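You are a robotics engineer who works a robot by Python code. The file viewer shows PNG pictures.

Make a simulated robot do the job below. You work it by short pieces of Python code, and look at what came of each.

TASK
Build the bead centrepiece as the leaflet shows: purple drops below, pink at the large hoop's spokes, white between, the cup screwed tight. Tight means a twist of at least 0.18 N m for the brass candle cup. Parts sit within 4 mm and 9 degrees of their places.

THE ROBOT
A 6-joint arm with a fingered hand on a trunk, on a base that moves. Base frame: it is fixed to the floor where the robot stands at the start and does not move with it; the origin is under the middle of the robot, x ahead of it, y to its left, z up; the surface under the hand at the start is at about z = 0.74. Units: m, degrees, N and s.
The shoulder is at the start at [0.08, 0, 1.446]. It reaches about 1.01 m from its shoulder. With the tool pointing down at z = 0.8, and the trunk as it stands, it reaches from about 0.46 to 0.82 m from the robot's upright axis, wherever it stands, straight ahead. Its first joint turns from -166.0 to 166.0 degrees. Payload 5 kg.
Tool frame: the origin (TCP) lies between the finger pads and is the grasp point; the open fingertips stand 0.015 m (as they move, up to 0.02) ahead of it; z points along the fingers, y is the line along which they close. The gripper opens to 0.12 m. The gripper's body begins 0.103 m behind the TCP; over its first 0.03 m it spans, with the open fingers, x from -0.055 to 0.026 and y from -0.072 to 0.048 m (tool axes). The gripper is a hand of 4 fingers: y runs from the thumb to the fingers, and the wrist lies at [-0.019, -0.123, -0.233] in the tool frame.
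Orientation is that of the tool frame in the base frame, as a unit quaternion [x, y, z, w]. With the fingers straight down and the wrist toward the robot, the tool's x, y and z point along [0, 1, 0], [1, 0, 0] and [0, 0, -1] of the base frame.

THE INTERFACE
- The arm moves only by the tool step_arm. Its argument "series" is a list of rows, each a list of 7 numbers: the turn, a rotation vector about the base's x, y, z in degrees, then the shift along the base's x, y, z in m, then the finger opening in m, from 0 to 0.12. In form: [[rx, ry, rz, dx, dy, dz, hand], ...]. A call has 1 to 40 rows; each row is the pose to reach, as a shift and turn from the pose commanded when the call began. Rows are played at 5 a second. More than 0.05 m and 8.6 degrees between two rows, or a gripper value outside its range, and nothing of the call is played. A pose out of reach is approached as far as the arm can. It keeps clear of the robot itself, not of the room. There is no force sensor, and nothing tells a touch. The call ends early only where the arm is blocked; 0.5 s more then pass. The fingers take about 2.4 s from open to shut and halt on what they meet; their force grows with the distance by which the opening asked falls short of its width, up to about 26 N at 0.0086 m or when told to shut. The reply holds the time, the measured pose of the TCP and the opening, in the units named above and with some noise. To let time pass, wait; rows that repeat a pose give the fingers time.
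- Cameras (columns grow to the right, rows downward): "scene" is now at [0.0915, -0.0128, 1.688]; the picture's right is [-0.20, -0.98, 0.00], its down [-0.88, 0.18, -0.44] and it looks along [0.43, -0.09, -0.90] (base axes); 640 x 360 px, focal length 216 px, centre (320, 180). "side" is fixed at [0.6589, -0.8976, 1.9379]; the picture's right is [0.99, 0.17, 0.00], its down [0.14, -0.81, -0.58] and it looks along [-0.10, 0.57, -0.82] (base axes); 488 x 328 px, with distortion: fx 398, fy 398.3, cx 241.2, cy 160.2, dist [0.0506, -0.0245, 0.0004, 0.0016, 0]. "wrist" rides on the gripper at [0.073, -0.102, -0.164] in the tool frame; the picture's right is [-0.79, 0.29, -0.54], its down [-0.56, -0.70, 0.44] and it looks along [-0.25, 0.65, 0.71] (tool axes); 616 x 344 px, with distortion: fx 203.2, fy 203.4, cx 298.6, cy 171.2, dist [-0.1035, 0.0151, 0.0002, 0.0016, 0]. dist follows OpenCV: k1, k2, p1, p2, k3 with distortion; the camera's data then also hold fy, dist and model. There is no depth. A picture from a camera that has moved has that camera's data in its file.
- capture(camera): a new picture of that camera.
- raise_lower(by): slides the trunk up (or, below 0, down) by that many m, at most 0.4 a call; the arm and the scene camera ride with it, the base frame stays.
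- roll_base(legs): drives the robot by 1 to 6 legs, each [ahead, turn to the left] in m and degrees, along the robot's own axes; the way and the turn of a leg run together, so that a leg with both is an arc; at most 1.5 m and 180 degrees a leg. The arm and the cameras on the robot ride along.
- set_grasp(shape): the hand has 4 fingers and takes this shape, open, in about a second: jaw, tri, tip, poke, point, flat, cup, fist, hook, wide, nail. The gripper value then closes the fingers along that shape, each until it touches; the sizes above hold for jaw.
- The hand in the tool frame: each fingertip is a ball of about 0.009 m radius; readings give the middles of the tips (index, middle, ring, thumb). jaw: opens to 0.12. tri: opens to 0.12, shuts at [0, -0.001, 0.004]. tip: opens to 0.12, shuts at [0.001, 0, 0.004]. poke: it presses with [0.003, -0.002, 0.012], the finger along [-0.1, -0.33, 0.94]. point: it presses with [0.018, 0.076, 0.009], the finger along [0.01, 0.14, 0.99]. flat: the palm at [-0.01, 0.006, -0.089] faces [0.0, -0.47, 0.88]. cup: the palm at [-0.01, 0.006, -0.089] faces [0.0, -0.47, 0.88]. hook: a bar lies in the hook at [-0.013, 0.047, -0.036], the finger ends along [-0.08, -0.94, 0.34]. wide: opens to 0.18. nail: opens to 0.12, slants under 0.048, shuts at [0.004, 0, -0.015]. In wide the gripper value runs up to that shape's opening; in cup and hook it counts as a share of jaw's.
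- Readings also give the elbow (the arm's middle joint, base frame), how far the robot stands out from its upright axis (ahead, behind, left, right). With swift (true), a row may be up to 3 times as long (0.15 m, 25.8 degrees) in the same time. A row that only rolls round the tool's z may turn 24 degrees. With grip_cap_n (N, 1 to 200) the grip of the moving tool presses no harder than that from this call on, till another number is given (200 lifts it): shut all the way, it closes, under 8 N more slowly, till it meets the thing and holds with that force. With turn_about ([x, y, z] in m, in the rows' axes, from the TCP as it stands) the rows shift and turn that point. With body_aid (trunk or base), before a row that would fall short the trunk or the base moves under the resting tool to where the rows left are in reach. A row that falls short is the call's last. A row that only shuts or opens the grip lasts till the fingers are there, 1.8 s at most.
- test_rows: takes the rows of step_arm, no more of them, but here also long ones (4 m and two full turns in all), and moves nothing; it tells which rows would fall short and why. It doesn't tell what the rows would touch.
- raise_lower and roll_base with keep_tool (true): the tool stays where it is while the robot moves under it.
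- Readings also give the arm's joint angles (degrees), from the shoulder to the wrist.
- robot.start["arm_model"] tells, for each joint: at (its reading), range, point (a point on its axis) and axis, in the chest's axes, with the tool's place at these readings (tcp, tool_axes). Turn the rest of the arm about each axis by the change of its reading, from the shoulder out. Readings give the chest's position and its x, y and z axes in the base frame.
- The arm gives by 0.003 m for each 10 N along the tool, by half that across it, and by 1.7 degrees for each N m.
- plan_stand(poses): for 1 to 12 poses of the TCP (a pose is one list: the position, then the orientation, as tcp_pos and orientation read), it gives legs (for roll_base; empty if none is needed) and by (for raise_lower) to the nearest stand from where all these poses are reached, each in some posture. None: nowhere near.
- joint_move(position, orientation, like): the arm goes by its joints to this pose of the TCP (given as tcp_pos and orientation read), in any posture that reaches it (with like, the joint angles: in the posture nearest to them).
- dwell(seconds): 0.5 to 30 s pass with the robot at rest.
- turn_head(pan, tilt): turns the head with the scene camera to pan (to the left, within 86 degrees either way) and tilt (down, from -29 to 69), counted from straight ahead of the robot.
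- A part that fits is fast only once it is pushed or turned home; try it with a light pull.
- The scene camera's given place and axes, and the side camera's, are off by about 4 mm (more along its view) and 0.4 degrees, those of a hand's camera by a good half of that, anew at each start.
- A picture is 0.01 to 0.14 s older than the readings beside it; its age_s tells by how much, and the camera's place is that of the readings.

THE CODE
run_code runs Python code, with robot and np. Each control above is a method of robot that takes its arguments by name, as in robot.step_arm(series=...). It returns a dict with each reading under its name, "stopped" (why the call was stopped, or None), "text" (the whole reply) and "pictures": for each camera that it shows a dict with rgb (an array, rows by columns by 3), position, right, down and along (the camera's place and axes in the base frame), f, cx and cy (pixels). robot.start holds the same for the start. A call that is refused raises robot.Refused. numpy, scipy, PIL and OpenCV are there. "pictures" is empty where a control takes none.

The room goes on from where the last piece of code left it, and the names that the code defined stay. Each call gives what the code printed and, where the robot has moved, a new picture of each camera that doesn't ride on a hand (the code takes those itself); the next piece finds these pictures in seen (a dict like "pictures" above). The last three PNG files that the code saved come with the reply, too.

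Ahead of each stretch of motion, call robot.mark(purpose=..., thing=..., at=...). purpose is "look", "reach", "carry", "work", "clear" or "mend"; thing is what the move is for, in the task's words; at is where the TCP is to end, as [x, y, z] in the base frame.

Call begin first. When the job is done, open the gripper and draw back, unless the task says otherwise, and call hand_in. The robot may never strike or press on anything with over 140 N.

Request:
begin()

```text
The code runs in /workdir/runs/start0.
time_s: 0.0
tcp_pos: [0.7105, 0.0842, 1.0125]
orientation: [0.707, 0.707, 0.0, 0.0]
grip_width: 0.1197
shape: jaw
fingertips: [[0.0079, 0.0685, 0.0042], [-0.0142, 0.0689, 0.0054], [-0.0355, 0.0693, 0.0002], [-0.0002, -0.0694, 0.0024]]
joint angles: [-7.3, 24.7, 0.0, 98.5, -4.4, -86.4, 6.1]
elbow: [0.2817, 0.027, 1.0903]
trunk travel left (down, up): [-0.725, 0.115]
robot x, y, heading: [-0.0027, 0.0004, 0.1]
stands out: [0.802, 0.296, 0.338, 0.338]
chest position: [0.0005, -0.0004, 1.446]
chest axes: [[1.0, 0.0, -0.0001], [0.0, 1.0, 0.0], [0.0001, 0.0, 1.0]]
head pan, tilt: [-11.8, 63.8]
at 0 s; pictures: scene, side
```

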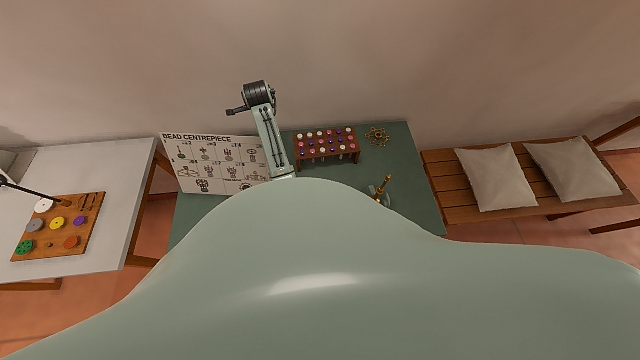

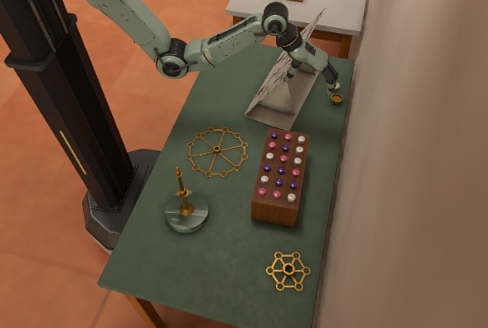

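```python
from PIL import Image
import cv2, json
print(robot.start.keys())
print(robot.start['arm_model'])
def save(p,name,scale=1,crop=None):
    im=p['rgb'] if isinstance(p,dict) else p
    if crop: im=im[crop[1]:crop[3],crop[0]:crop[2]]
    im=cv2.resize(np.ascontiguousarray(im),None,fx=scale,fy=scale,interpolation=cv2.INTER_CUBIC)
    Image.fromarray(im).save(name)
P=robot.start['pictures']
for k,v in P.items(): print(k,{a:b for a,b in v.items() if a!='rgb'})
w=robot.capture(camera='wrist')
print(w['text'])
W0=w['pictures']['wrist']
print({a:b for a,b in W0.items() if a!='rgb'})
save(W0,'w.png',2)
save(P['scene'],'sc.png',5,(150,110,430,220))
save(P['side'],'si.png',3)
```

```text
dict_keys(['stopped', 'text', 'time_s', 'tcp_pos', 'orientation', 'grip_width', 'shape', 'fingertips', 'joint angles', 'elbow', 'trunk travel left (down, up)', 'robot x, y, heading', 'stands out', 'chest position', 'chest axes', 'head pan, tilt', 'pictures', 'arm_model'])
{'at': [-7.26, 24.65, 0.0, 98.48, -4.36, -86.37, 6.08], 'range': [[-164.0, 164.0], [-66.0, 124.0], [0.0, 0.0], [2.0, 147.0], [-164.0, 164.0], [-115.0, 115.0], [-172.0, 172.0]], 'point': [[0.0799, 0.0, 0.1051], [0.0799, 0.0, 0.0001], [0.1304, 0.0064, -0.1109], [0.2833, 0.0259, -0.3538], [0.3946, 0.04, -0.3267], [0.5866, 0.0645, -0.2004], [0.6287, 0.0645, -0.2563]], 'axis': [[0.0001, 0.0, -1.0], [0.1263, -0.992, 0.0], [0.0, 0.0, 0.0], [0.1263, -0.992, 0.0], [0.8306, 0.1057, 0.5467], [0.0847, -0.9944, 0.0636], [0.6019, 0.0002, -0.7986]], 'slides': [False, False, False, False, False, False, False], 'tcp': [0.7095, 0.084, -0.4333], 'tool_axes': [[-0.0001, 1.0, 0.0001], [1.0, 0.0001, 0.0001], [0.0001, 0.0001, -1.0]]}
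scene {'position': array([ 0.0915, -0.0128,  1.688 ]), 'right': array([-0.2041, -0.979 ,  0.    ]), 'down': array([-0.8788,  0.1832, -0.4407]), 'along': array([ 0.4314, -0.09  , -0.8977]), 'f': 215.6, 'cx': 320.0, 'cy': 180.0, 'age_s': 0.076}
wrist {'position': array([0.6083, 0.1564, 1.1764]), 'right': array([ 0.2884, -0.7895,  0.5418]), 'down': array([-0.6999, -0.5599, -0.4434]), 'along': array([ 0.6534, -0.2514, -0.7141]), 'f': 203.2, 'cx': 298.6, 'cy': 171.2, 'fy': 203.4, 'dist': array([-0.1035,  0.0151,  0.0002,  0.0016,  0.    ]), 'model': 'radial', 'age_s': 0.078}
side {'position': array([ 0.6589, -0.8976,  1.9379]), 'right': array([0.9856, 0.1693, 0.    ]), 'down': array([ 0.1385, -0.8059, -0.5756]), 'along': array([-0.0975,  0.5673, -0.8177]), 'f': 398.0, 'cx': 241.2, 'cy': 160.2, 'fy': 398.3, 'dist': array([ 0.0506, -0.0245,  0.0004,  0.0016,  0.    ]), 'model': 'radial', 'age_s': 0.098}
taken
{'position': array([0.6083, 0.1564, 1.1764]), 'right': array([ 0.2884, -0.7895,  0.5418]), 'down': array([-0.6999, -0.5599, -0.4434]), 'along': array([ 0.6534, -0.2514, -0.7141]), 'f': 203.2, 'cx': 298.6, 'cy': 171.2, 'fy': 203.4, 'dist': array([-0.1035,  0.0151,  0.0002,  0.0016,  0.    ]), 'model': 'radial', 'age_s': 0.078}
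at 0 s; pictures: w.png, sc.png, si.png
```

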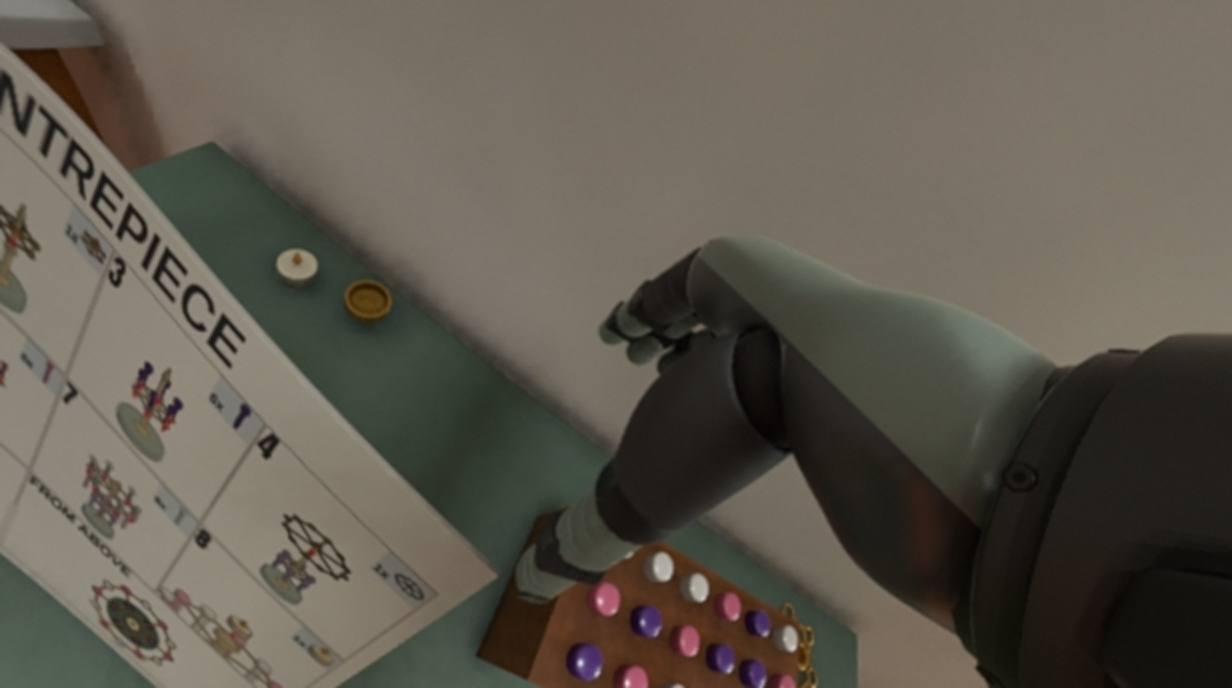

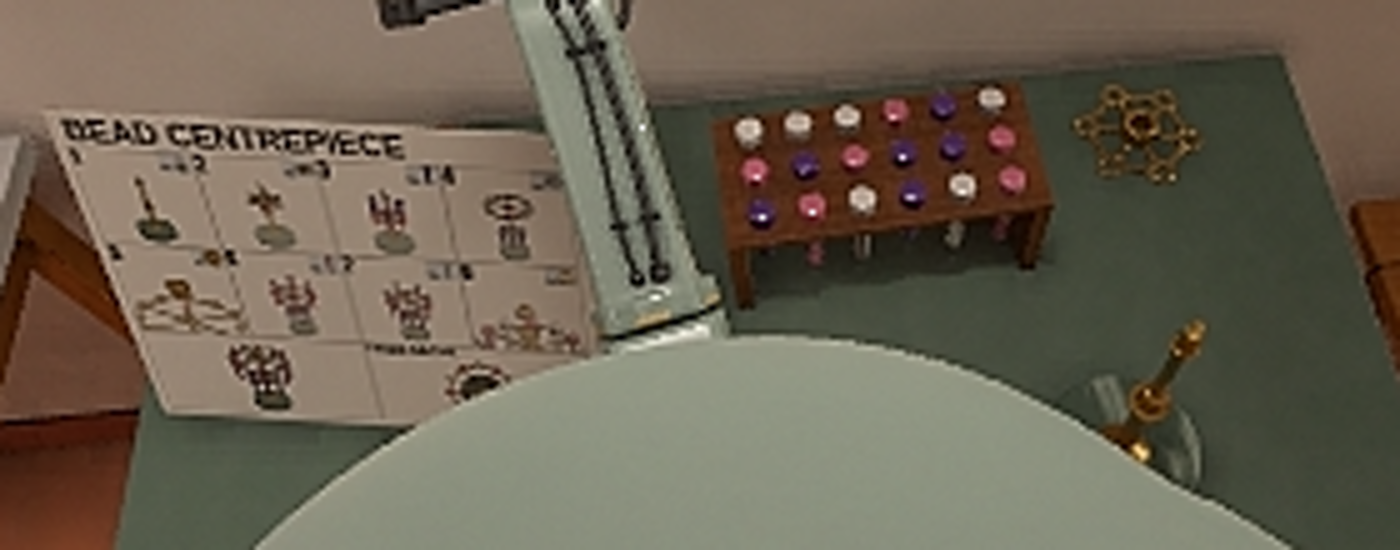

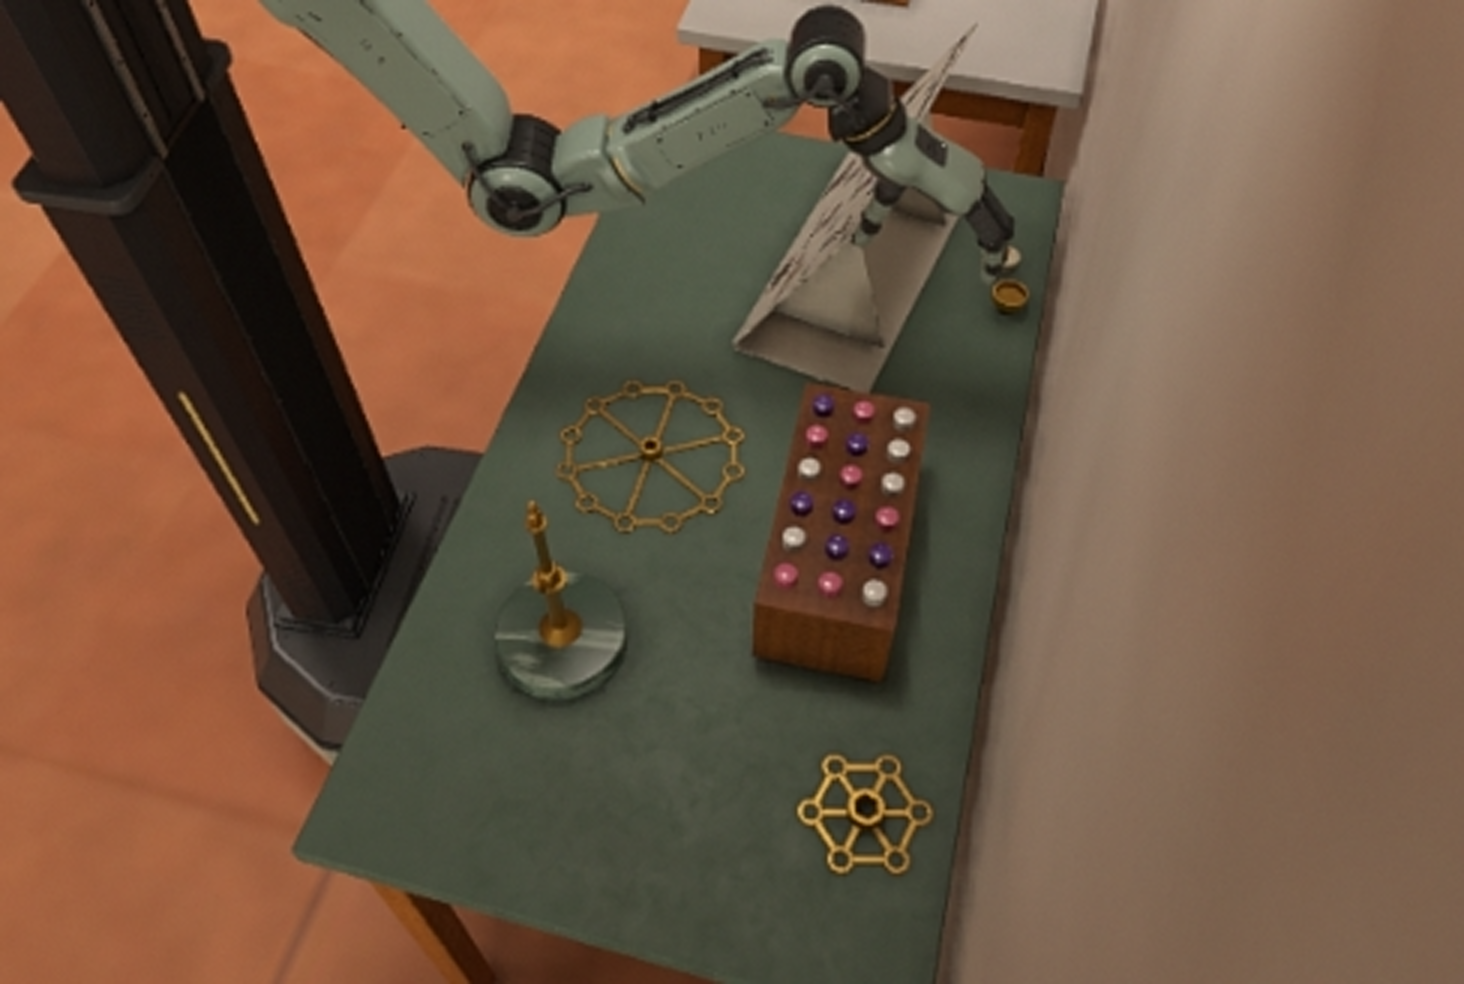

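```python
from scipy.spatial.transform import Rotation as Rot
def KD(p):
    K=np.array([[p['f'],0,p['cx']],[0,p.get('fy',p['f']),p['cy']],[0,0,1.]])
    D=np.array(p.get('dist',np.zeros(5)),float)
    return K,D
def RC(p):
    R=np.array([p['right'],p['down'],p['along']],float)
    u,s,vt=np.linalg.svd(R); return u@vt
def proj(p,X):
    X=np.atleast_2d(np.array(X,float)); K,D=KD(p)
    Xc=(X-p['position'])@RC(p).T
    uv,_=cv2.projectPoints(Xc.reshape(-1,1,3),np.zeros(3),np.zeros(3),K,D)
    return uv.reshape(-1,2)
def ray(p,uv):
    K,D=KD(p); uv=np.array(uv,float).reshape(-1,1,2)
    n=cv2.undistortPointsIter(uv,K,D,None,None,(cv2.TERM_CRITERIA_COUNT|cv2.TERM_CRITERIA_EPS,100,1e-10)).reshape(-1,2)
    d=np.c_[n,np.ones(len(n))]@RC(p)
    return d/np.linalg.norm(d,axis=1,keepdims=True)
def onz(p,uv,z):
    d=ray(p,uv); t=(z-p['position'][2])/d[:,2]
    return p['position']+d*t[:,None]
def tri(obs):
    A=np.zeros((3,3));b=np.zeros(3)
    for p,uv in obs:
        d=ray(p,uv)[0];M=np.eye(3)-np.outer(d,d);A+=M;b+=M@p['position']
    X=np.linalg.solve(A,b)
    return X,[np.round(proj(p,X)[0]-uv,2) for p,uv in obs]
def avg(cam,n=8):
    ps=[robot.capture(camera=cam)['pictures'][cam] for i in range(n)]
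    p=dict(ps[-1]); p['f32']=np.mean([q['rgb'].astype(np.float32) for q in ps],0)
    p['rgb']=np.clip(p['f32']+.5,0,255).astype(np.uint8)
    for k in ('position','right','down','along'): p[k]=np.mean([q[k] for q in ps],0)
    return p
def zoom(p,name,crop,scale=8,gain=1.0,grid=10,pts=None):
    x0,y0,x1,y1=crop
    src=p['f32'] if 'f32' in p else p['rgb'].astype(np.float32)
    W=int((x1-x0)*scale);H=int((y1-y0)*scale)
    M=np.array([[1/scale,0,x0],[0,1/scale,y0]],np.float32)
    im=cv2.warpAffine(src,M,(W,H),flags=cv2.INTER_LANCZOS4|cv2.WARP_INVERSE_MAP)
    im=np.clip(im*gain,0,255).astype(np.uint8)
    if grid:
        for x in range((int(x0)//grid+1)*grid,int(x1),grid):
            X=int((x-x0)*scale);cv2.line(im,(X,0),(X,8),(255,255,0),1);cv2.putText(im,str(x),(X-12,20),0,.4,(255,255,0),1)
        for y in range((int(y0)//grid+1)*grid,int(y1),grid):
            Y=int((y-y0)*scale);cv2.line(im,(0,Y),(8,Y),(255,255,0),1);cv2.putText(im,str(y),(10,Y+4),0,.4,(255,255,0),1)
    if pts is not None:
        for u,v in pts: cv2.circle(im,(int(round((u-x0)*scale)),int(round((v-y0)*scale))),1,(0,255,255),-1)
    if name: Image.fromarray(im).save(name)
    return im
S0=avg('scene',12);D0=avg('side',12);W0=avg('wrist',12)
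zoom(S0,'a.png',(155,125,285,200),11,1.4)
zoom(W0,'b.png',(0,90,260,344),5,1.6,20)
zoom(D0,'c.png',(155,115,325,300),7,1.3)
```

```text
at 0 s; pictures: a.png, b.png, c.png
```

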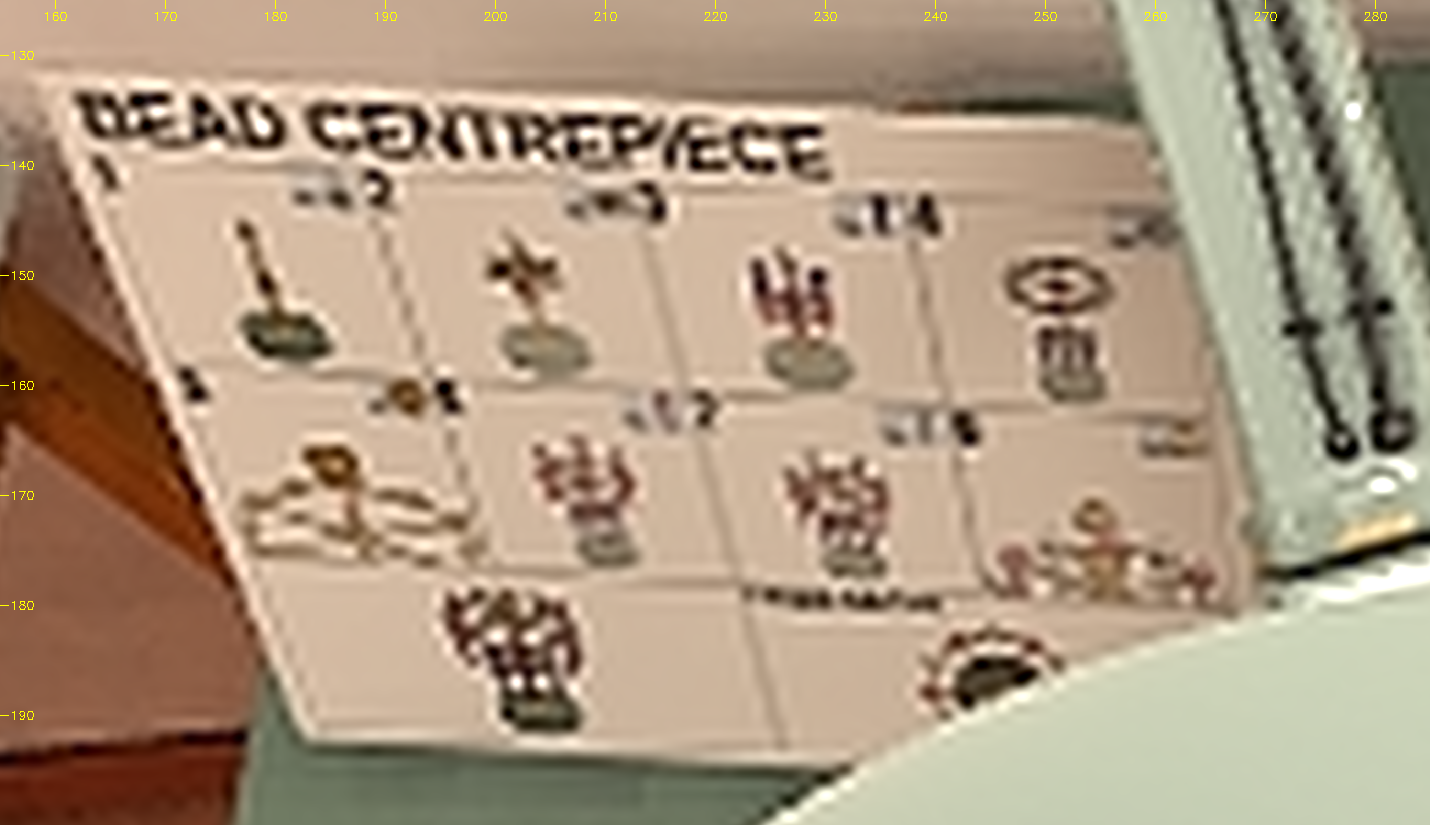

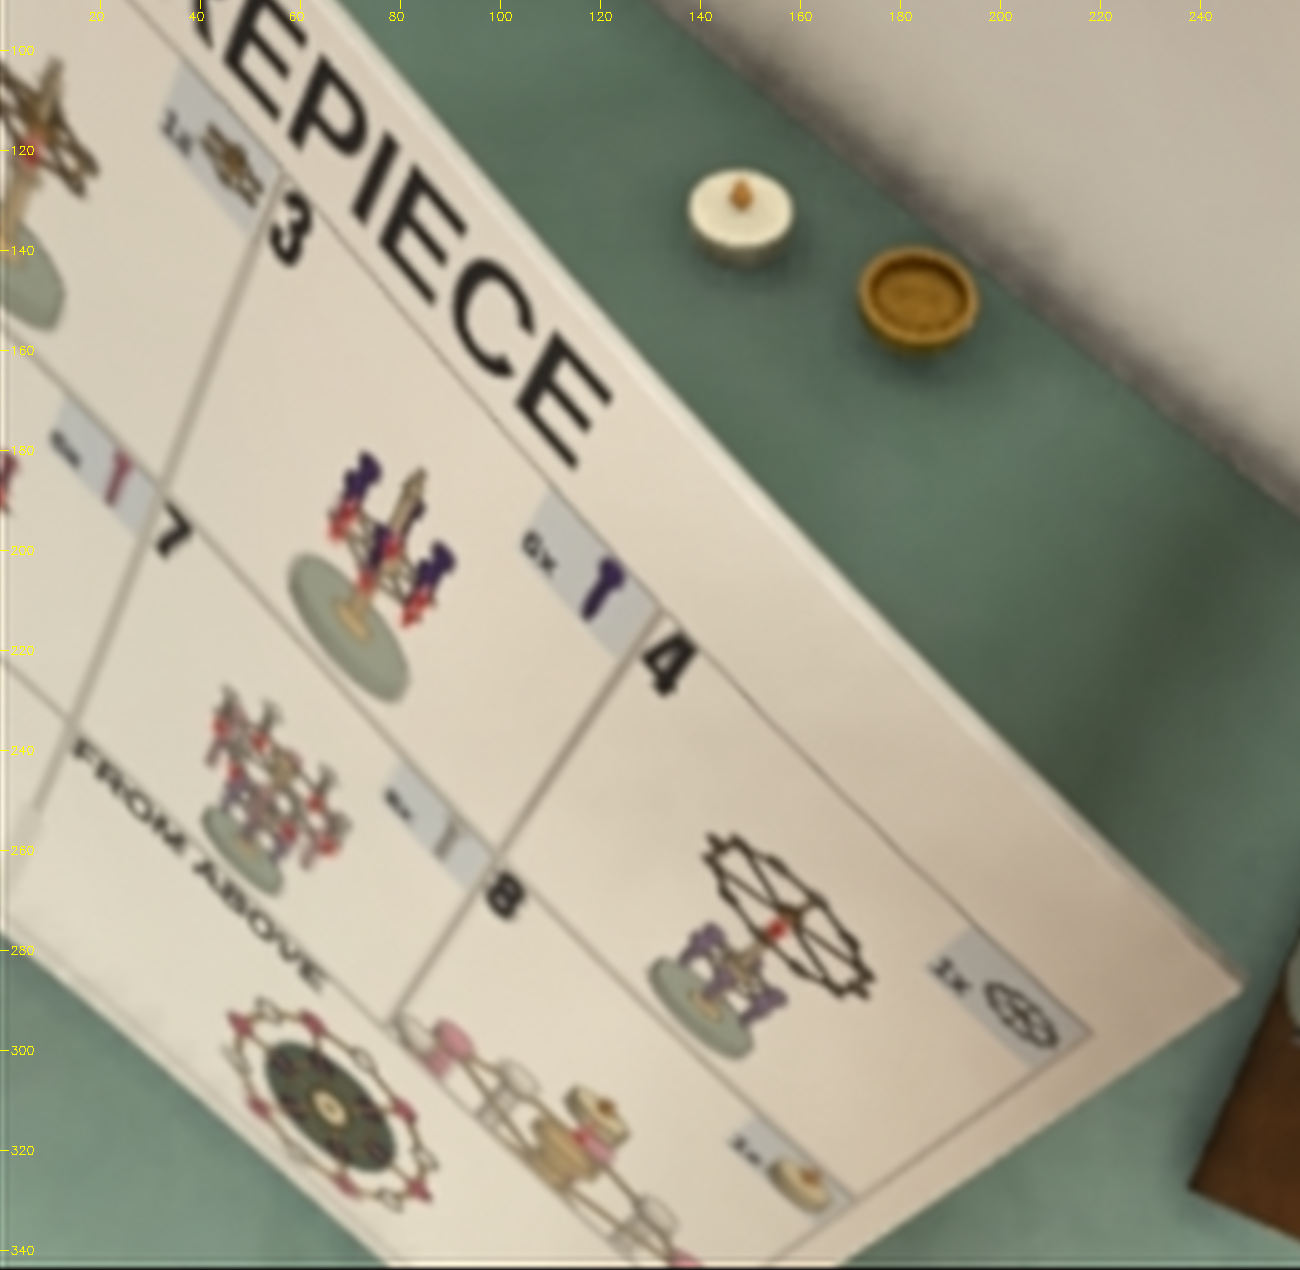

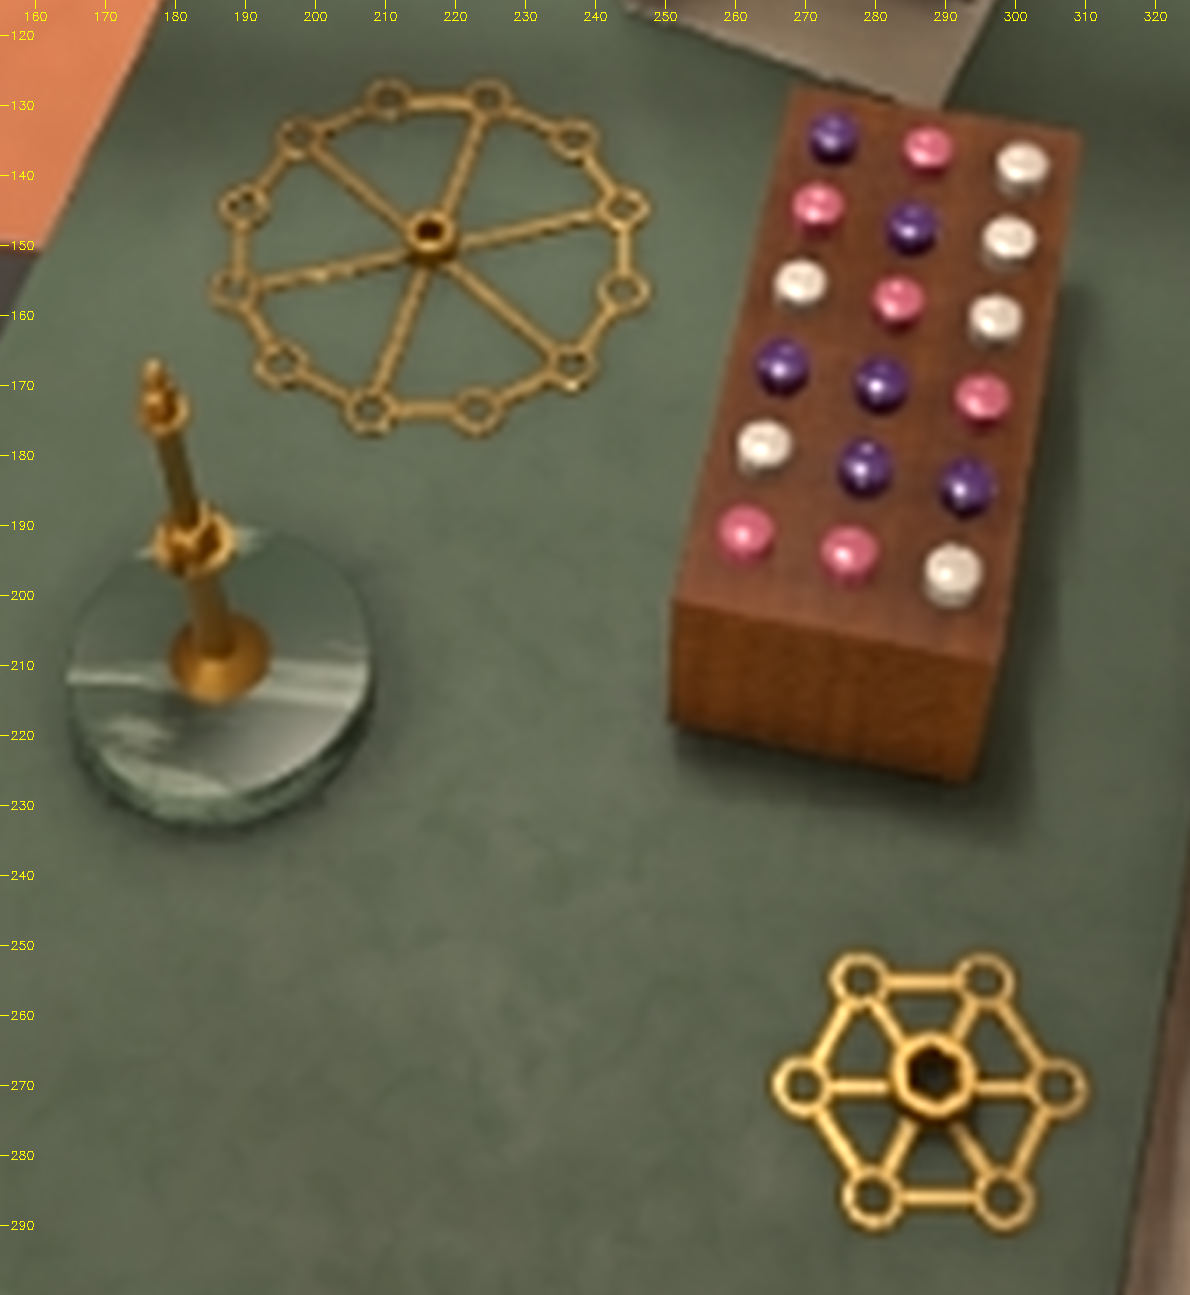

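```python
zoom(S0,'a.png',(285,115,405,215),12,1.5)
a=zoom(D0,None,(160,160,212,236),14,1.3)
b=zoom(D0,None,(262,235,314,311),14,1.3)
Image.fromarray(np.hstack([a,b])).save('b.png')
zoom(W0,'c.png',(230,245,440,344),7,1.6,10)
```

```text
at 0 s; pictures: a.png, b.png, c.png
```

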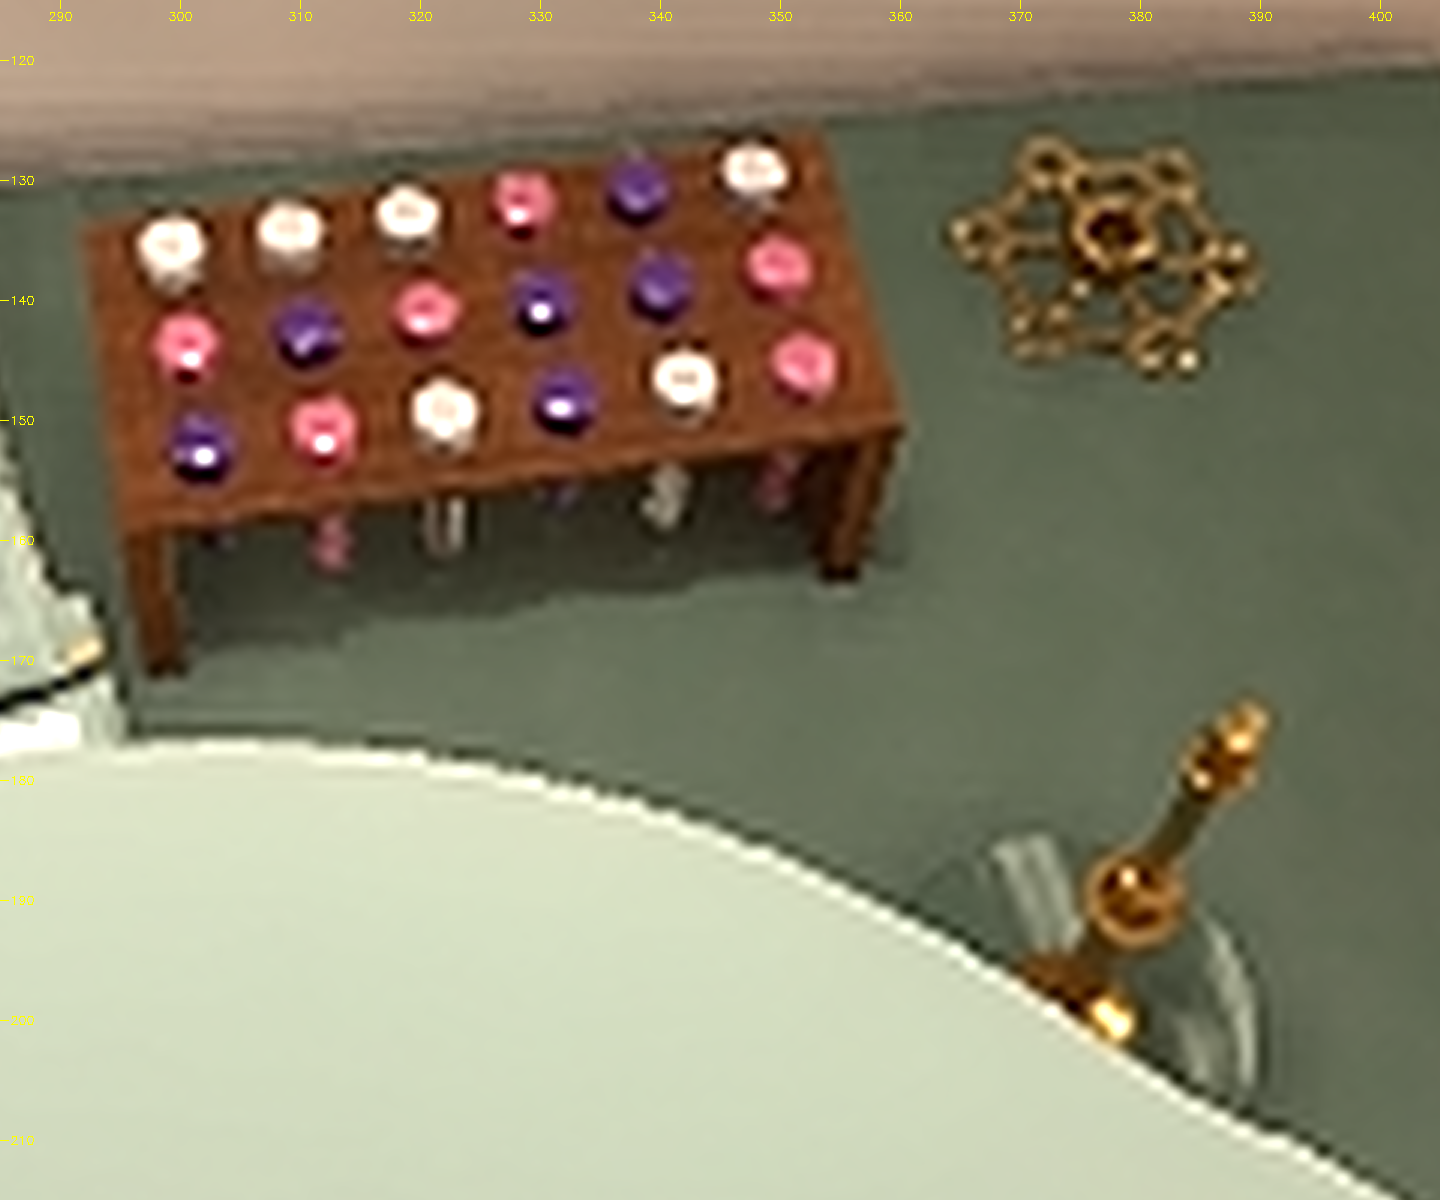

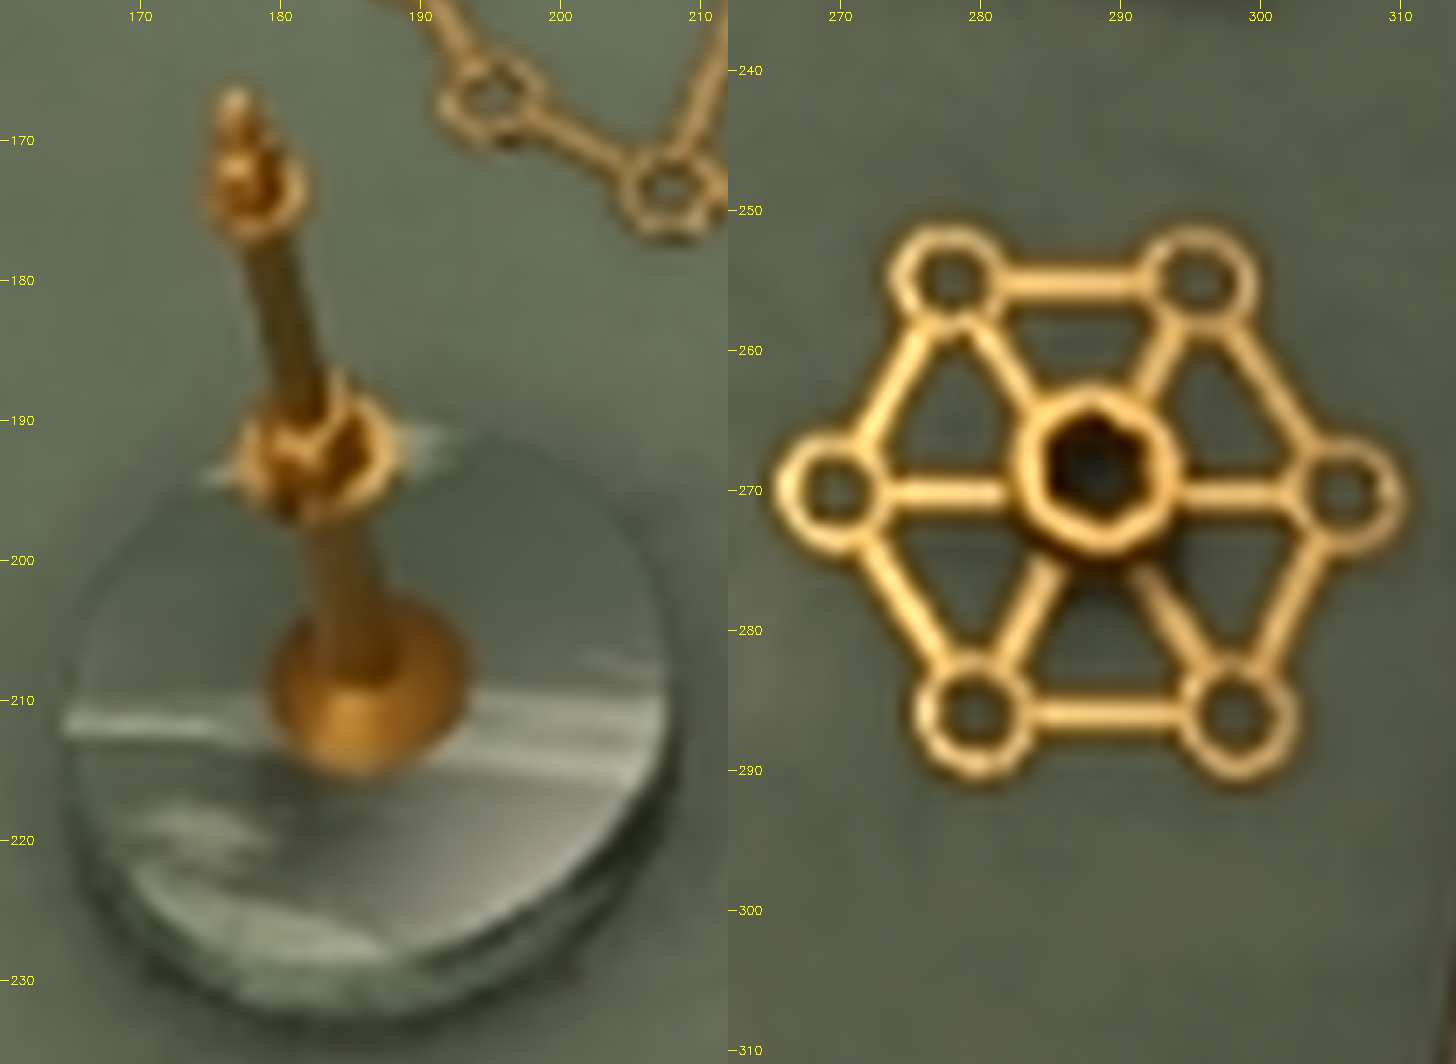

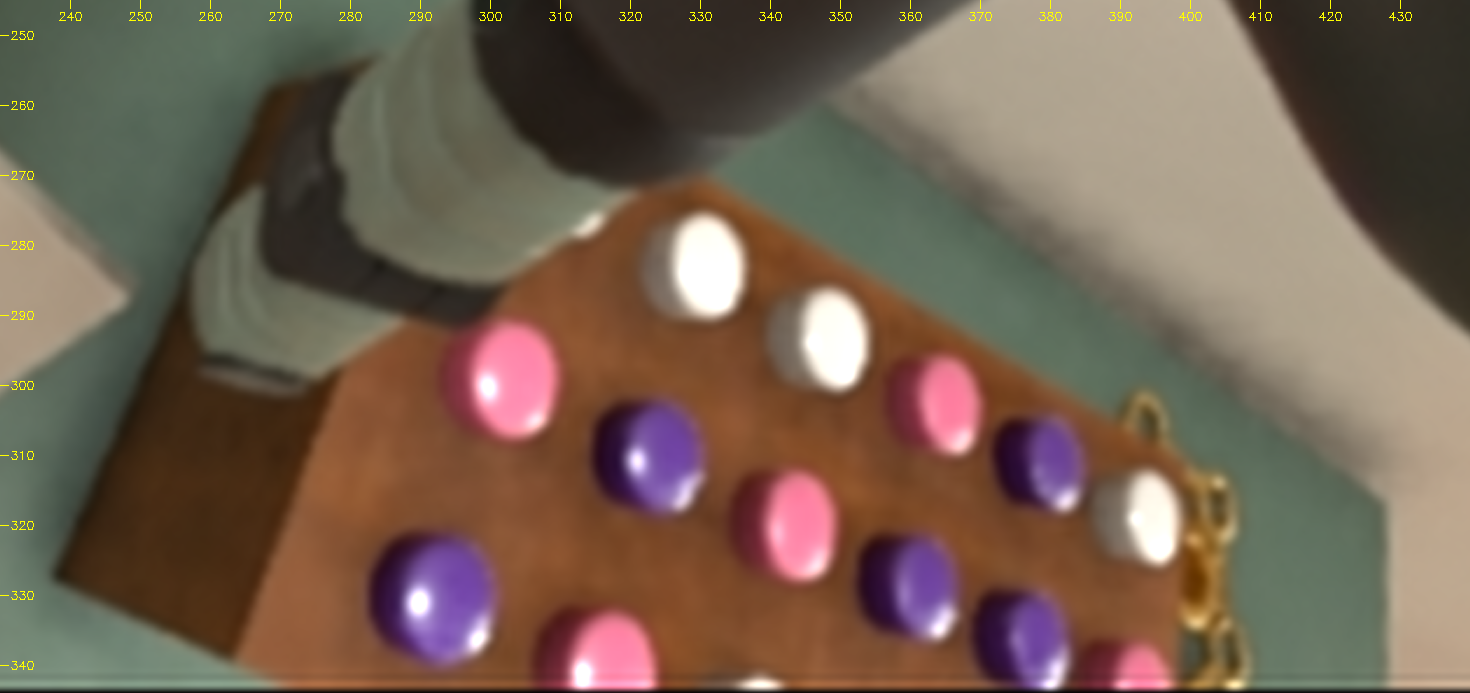

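```python
np.set_printoptions(precision=4,suppress=True,linewidth=160)
def Z(pt,o,s): return np.array(o)+np.array(pt)/s
sc={2:[(172,245),(290,229),(408,213),(523,200),(638,186),(755,169)],1:[(186,343),(306,329),(427,309),(543,296),(661,282),(779,264)],0:[(201,447),(324,425),(445,410),(565,397),(686,378),(805,362)]}
si={0:[(833,136),(818,204),(801,281),(782,364),(764,443),(746,531)],1:[(927,147),(912,226),(898,298),(881,381),(865,464),(849,551)],2:[(1022,162),(1009,238),(996,316),(982,396),(967,485),(953,571)]}
wr={(2,1):(709,265),(2,2):(835,339),(2,3):(950,403),(2,4):(1056,462),(2,5):(1154,516),(1,0):(515,379),(1,1):(664,455),(1,2):(801,525),(1,3):(926,586),(1,4):(1038,641),(0,0):(447,596)}
for r in range(3):
  for c in range(6):
    o=[(S0,Z(sc[r][c],(285,115),12)),(D0,Z(si[r][c],(155,115),7))]
    X,e=tri(o); s=f'{r}{c} {X} {e}'
    if (r,c) in wr:
        X2,e2=tri(o+[(W0,Z(wr[r,c],(230,245),7))]); s+=f' | {X2} {e2}'
    print(s)
print('stand tip',tri([(S0,Z((1250,718),(285,115),12)),(D0,Z((235,100),(160,160),14))]))
print('upper collar',tri([(S0,Z((1220,762),(285,115),12)),(D0,Z((256,190),(160,160),14))]))
print('lower collar',tri([(S0,Z((1134,898),(285,115),12)),(D0,Z((318,455),(160,160),14))]))
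print('small hub top',tri([(S0,Z((1114,230),(285,115),12)),(D0,Z((1097-728,467),(262,235),14))]))
eyesD=[(947,279),(1200,280),(1346,494),(1236,714),(976,714),(833,492)]
eyesS=[(978,236),(1048,163),(1166,178),(1228,272),(1166,348),(1040,328)]
for a,b in zip(eyesD,eyesS): print('eye',tri([(S0,Z(b,(285,115),12)),(D0,Z((a[0]-728,a[1]),(262,235),14))]), onz(D0,Z((a[0]-728,a[1]),(262,235),14),0.743))
print('cup',tri([(W0,Z((918,297),(0,90),5)),(D0,(1010/3,293/3))]))
print('candle',onz(W0,Z((741,211),(0,90),5),0.757))
big=[(388,99),(487,99),(573,137),(622,207),(622,289),(570,365),(478,410),(370,411),(282,365),(235,288),(243,206),(298,137)]
B=onz(D0,[Z(b,(155,115),7) for b in big],0.743);print(B,B.mean(0),np.linalg.norm(B-B.mean(0),axis=1),np.degrees(np.arctan2(*(B-B.mean(0))[:,1::-1].T)))
print('table',onz(D0,[(296/3,853/3),(1062/3,181/3),(940/3,975/3),(600/3,212/3)],0.74))
zoom(D0,'a.png',(230,0,365,135),9,1.3)
```

```text
00 [ 0.6258 -0.0428  0.8862] [array([0.23, 0.23]), array([ 0.33, -0.26])] | [ 0.6266 -0.0383  0.879 ] [array([-0.69,  1.14]), array([0.59, 0.08]), array([ 3.48, -0.11])]
01 [ 0.6238 -0.0885  0.8901] [array([0.17, 0.17]), array([ 0.26, -0.2 ])]
02 [ 0.6217 -0.1336  0.8891] [array([0.18, 0.19]), array([ 0.29, -0.21])]
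03 [ 0.6195 -0.1792  0.8865] [array([0.26, 0.26]), array([ 0.43, -0.3 ])]
04 [ 0.6172 -0.2246  0.889 ] [array([0.23, 0.23]), array([ 0.38, -0.26])]
05 [ 0.6157 -0.2703  0.8879] [array([0.25, 0.24]), array([ 0.43, -0.27])]
10 [ 0.6709 -0.0448  0.8893] [array([0.17, 0.17]), array([ 0.24, -0.2 ])] | [ 0.6715 -0.0399  0.8814] [array([-0.79,  1.27]), array([0.36, 0.16]), array([ 3.8 , -0.77])]
11 [ 0.6694 -0.0906  0.8865] [array([0.26, 0.27]), array([ 0.4 , -0.32])] | [ 0.6702 -0.0862  0.8786] [array([-0.65,  1.33]), array([0.56, 0.11]), array([ 3.42, -0.63])]
12 [ 0.6671 -0.1364  0.89  ] [array([0.18, 0.18]), array([ 0.29, -0.22])] | [ 0.6682 -0.1315  0.8801] [array([-0.92,  1.49]), array([0.52, 0.4 ]), array([ 3.99, -0.64])]
13 [ 0.6651 -0.1814  0.8876] [array([0.28, 0.29]), array([ 0.47, -0.34])] | [ 0.6661 -0.1774  0.8784] [array([-0.71,  1.47]), array([0.71, 0.29]), array([ 3.44, -0.5 ])]
14 [ 0.6629 -0.2267  0.8873] [array([0.24, 0.24]), array([ 0.41, -0.28])] | [ 0.664  -0.223   0.8776] [array([-0.78,  1.46]), array([0.67, 0.42]), array([ 3.41, -0.43])]
15 [ 0.6612 -0.2727  0.8881] [array([0.25, 0.25]), array([ 0.44, -0.3 ])]
20 [ 0.7164 -0.047   0.89  ] [array([0.15, 0.16]), array([ 0.22, -0.19])]
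21 [ 0.7146 -0.0927  0.8897] [array([0.2 , 0.21]), array([ 0.32, -0.26])] | [ 0.7155 -0.0878  0.8805] [array([-0.79,  1.48]), array([0.4 , 0.27]), array([ 3.76, -1.02])]
22 [ 0.7126 -0.1386  0.89  ] [array([0.21, 0.22]), array([ 0.34, -0.27])] | [ 0.7137 -0.1338  0.88  ] [array([-0.83,  1.58]), array([0.43, 0.37]), array([ 3.83, -1.06])]
23 [ 0.7103 -0.1834  0.8893] [array([0.19, 0.2 ]), array([ 0.32, -0.24])] | [ 0.7116 -0.1791  0.8792] [array([-0.85,  1.51]), array([0.5 , 0.47]), array([ 3.58, -0.77])]
24 [ 0.7088 -0.2294  0.8871] [array([0.3 , 0.31]), array([ 0.53, -0.38])] | [ 0.71   -0.2258  0.8774] [array([-0.67,  1.57]), array([0.7 , 0.33]), array([ 3.27, -0.72])]
25 [ 0.7066 -0.2754  0.8888] [array([0.25, 0.25]), array([ 0.45, -0.31])] | [ 0.7081 -0.2717  0.8779] [array([-0.84,  1.65]), array([0.66, 0.54]), array([ 3.52, -0.7 ])]
stand tip (array([ 0.3794, -0.3179,  1.0263]), [array([0.2 , 0.17]), array([ 0.3 , -0.13])])
upper collar (array([ 0.3802, -0.3185,  0.9954]), [array([0.3 , 0.26]), array([ 0.46, -0.2 ])])
lower collar (array([ 0.3807, -0.319 ,  0.8916]), [array([0.34, 0.29]), array([ 0.53, -0.23])])
small hub top (array([ 0.727 , -0.4564,  0.7788]), [array([0.25, 0.23]), array([ 0.51, -0.31])])
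eye (array([ 0.7085, -0.4061,  0.7861]), [array([3.76, 3.27]), array([ 7.01, -4.71])]) [[ 0.6904 -0.4069  0.743 ]]
eye (array([ 0.743 , -0.4244,  0.8116]), [array([0.35, 0.33]), array([ 0.71, -0.44])]) [[ 0.7461 -0.3974  0.743 ]]
eye (array([ 0.7607, -0.4723,  0.7927]), [array([-2.6 , -2.64]), array([-5.81,  3.3 ])]) [[ 0.7817 -0.4405  0.743 ]]
eye (array([ 0.7432, -0.5066,  0.7428]), [array([-2.99, -2.97]), array([-6.79,  3.63])]) [[ 0.7621 -0.4924  0.743 ]]
eye (array([ 0.7086, -0.4911,  0.7092]), [array([-0.05, -0.05]), array([-0.11,  0.06])]) [[ 0.7076 -0.5021  0.743 ]]
eye (array([ 0.6906, -0.4394,  0.7357]), [array([3.61, 3.04]), array([ 6.85, -4.4 ])]) [[ 0.6714 -0.4595  0.743 ]]
cup (array([0.8413, 0.2709, 0.7754]), [array([ 0.31, -1.76]), array([-0.81,  0.55])])
candle [[0.8348 0.3515 0.757 ]]
[[ 0.3737  0.0564  0.743 ]
 [ 0.4278  0.0657  0.743 ]
 [ 0.4796  0.0472  0.743 ]
 [ 0.5141  0.0041  0.743 ]
 [ 0.5232 -0.0495  0.743 ]
 [ 0.5046 -0.1019  0.743 ]
 [ 0.4631 -0.1373  0.743 ]
 [ 0.4087 -0.1472  0.743 ]
 [ 0.3576 -0.1271  0.743 ]
 [ 0.3216 -0.0835  0.743 ]
 [ 0.3125 -0.0298  0.743 ]
 [ 0.3307  0.0216  0.743 ]] [ 0.4181 -0.0401  0.743 ] [0.1062 0.1063 0.1068 0.1057 0.1055 0.1063 0.1071 0.1075 0.106  0.1058 0.1061 0.107 ] [ 114.7071   84.7455   54.8464   24.734    -5.1296  -35.5298  -65.1696  -95.04   -124.8218 -155.788   174.4399  144.7505]
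table [[ 0.1717 -0.5867  0.74  ]
 [ 0.9167  0.551   0.74  ]
 [ 0.8133 -0.5934  0.74  ]
 [ 0.2581  0.3732  0.74  ]]
at 0 s; pictures: a.png
```

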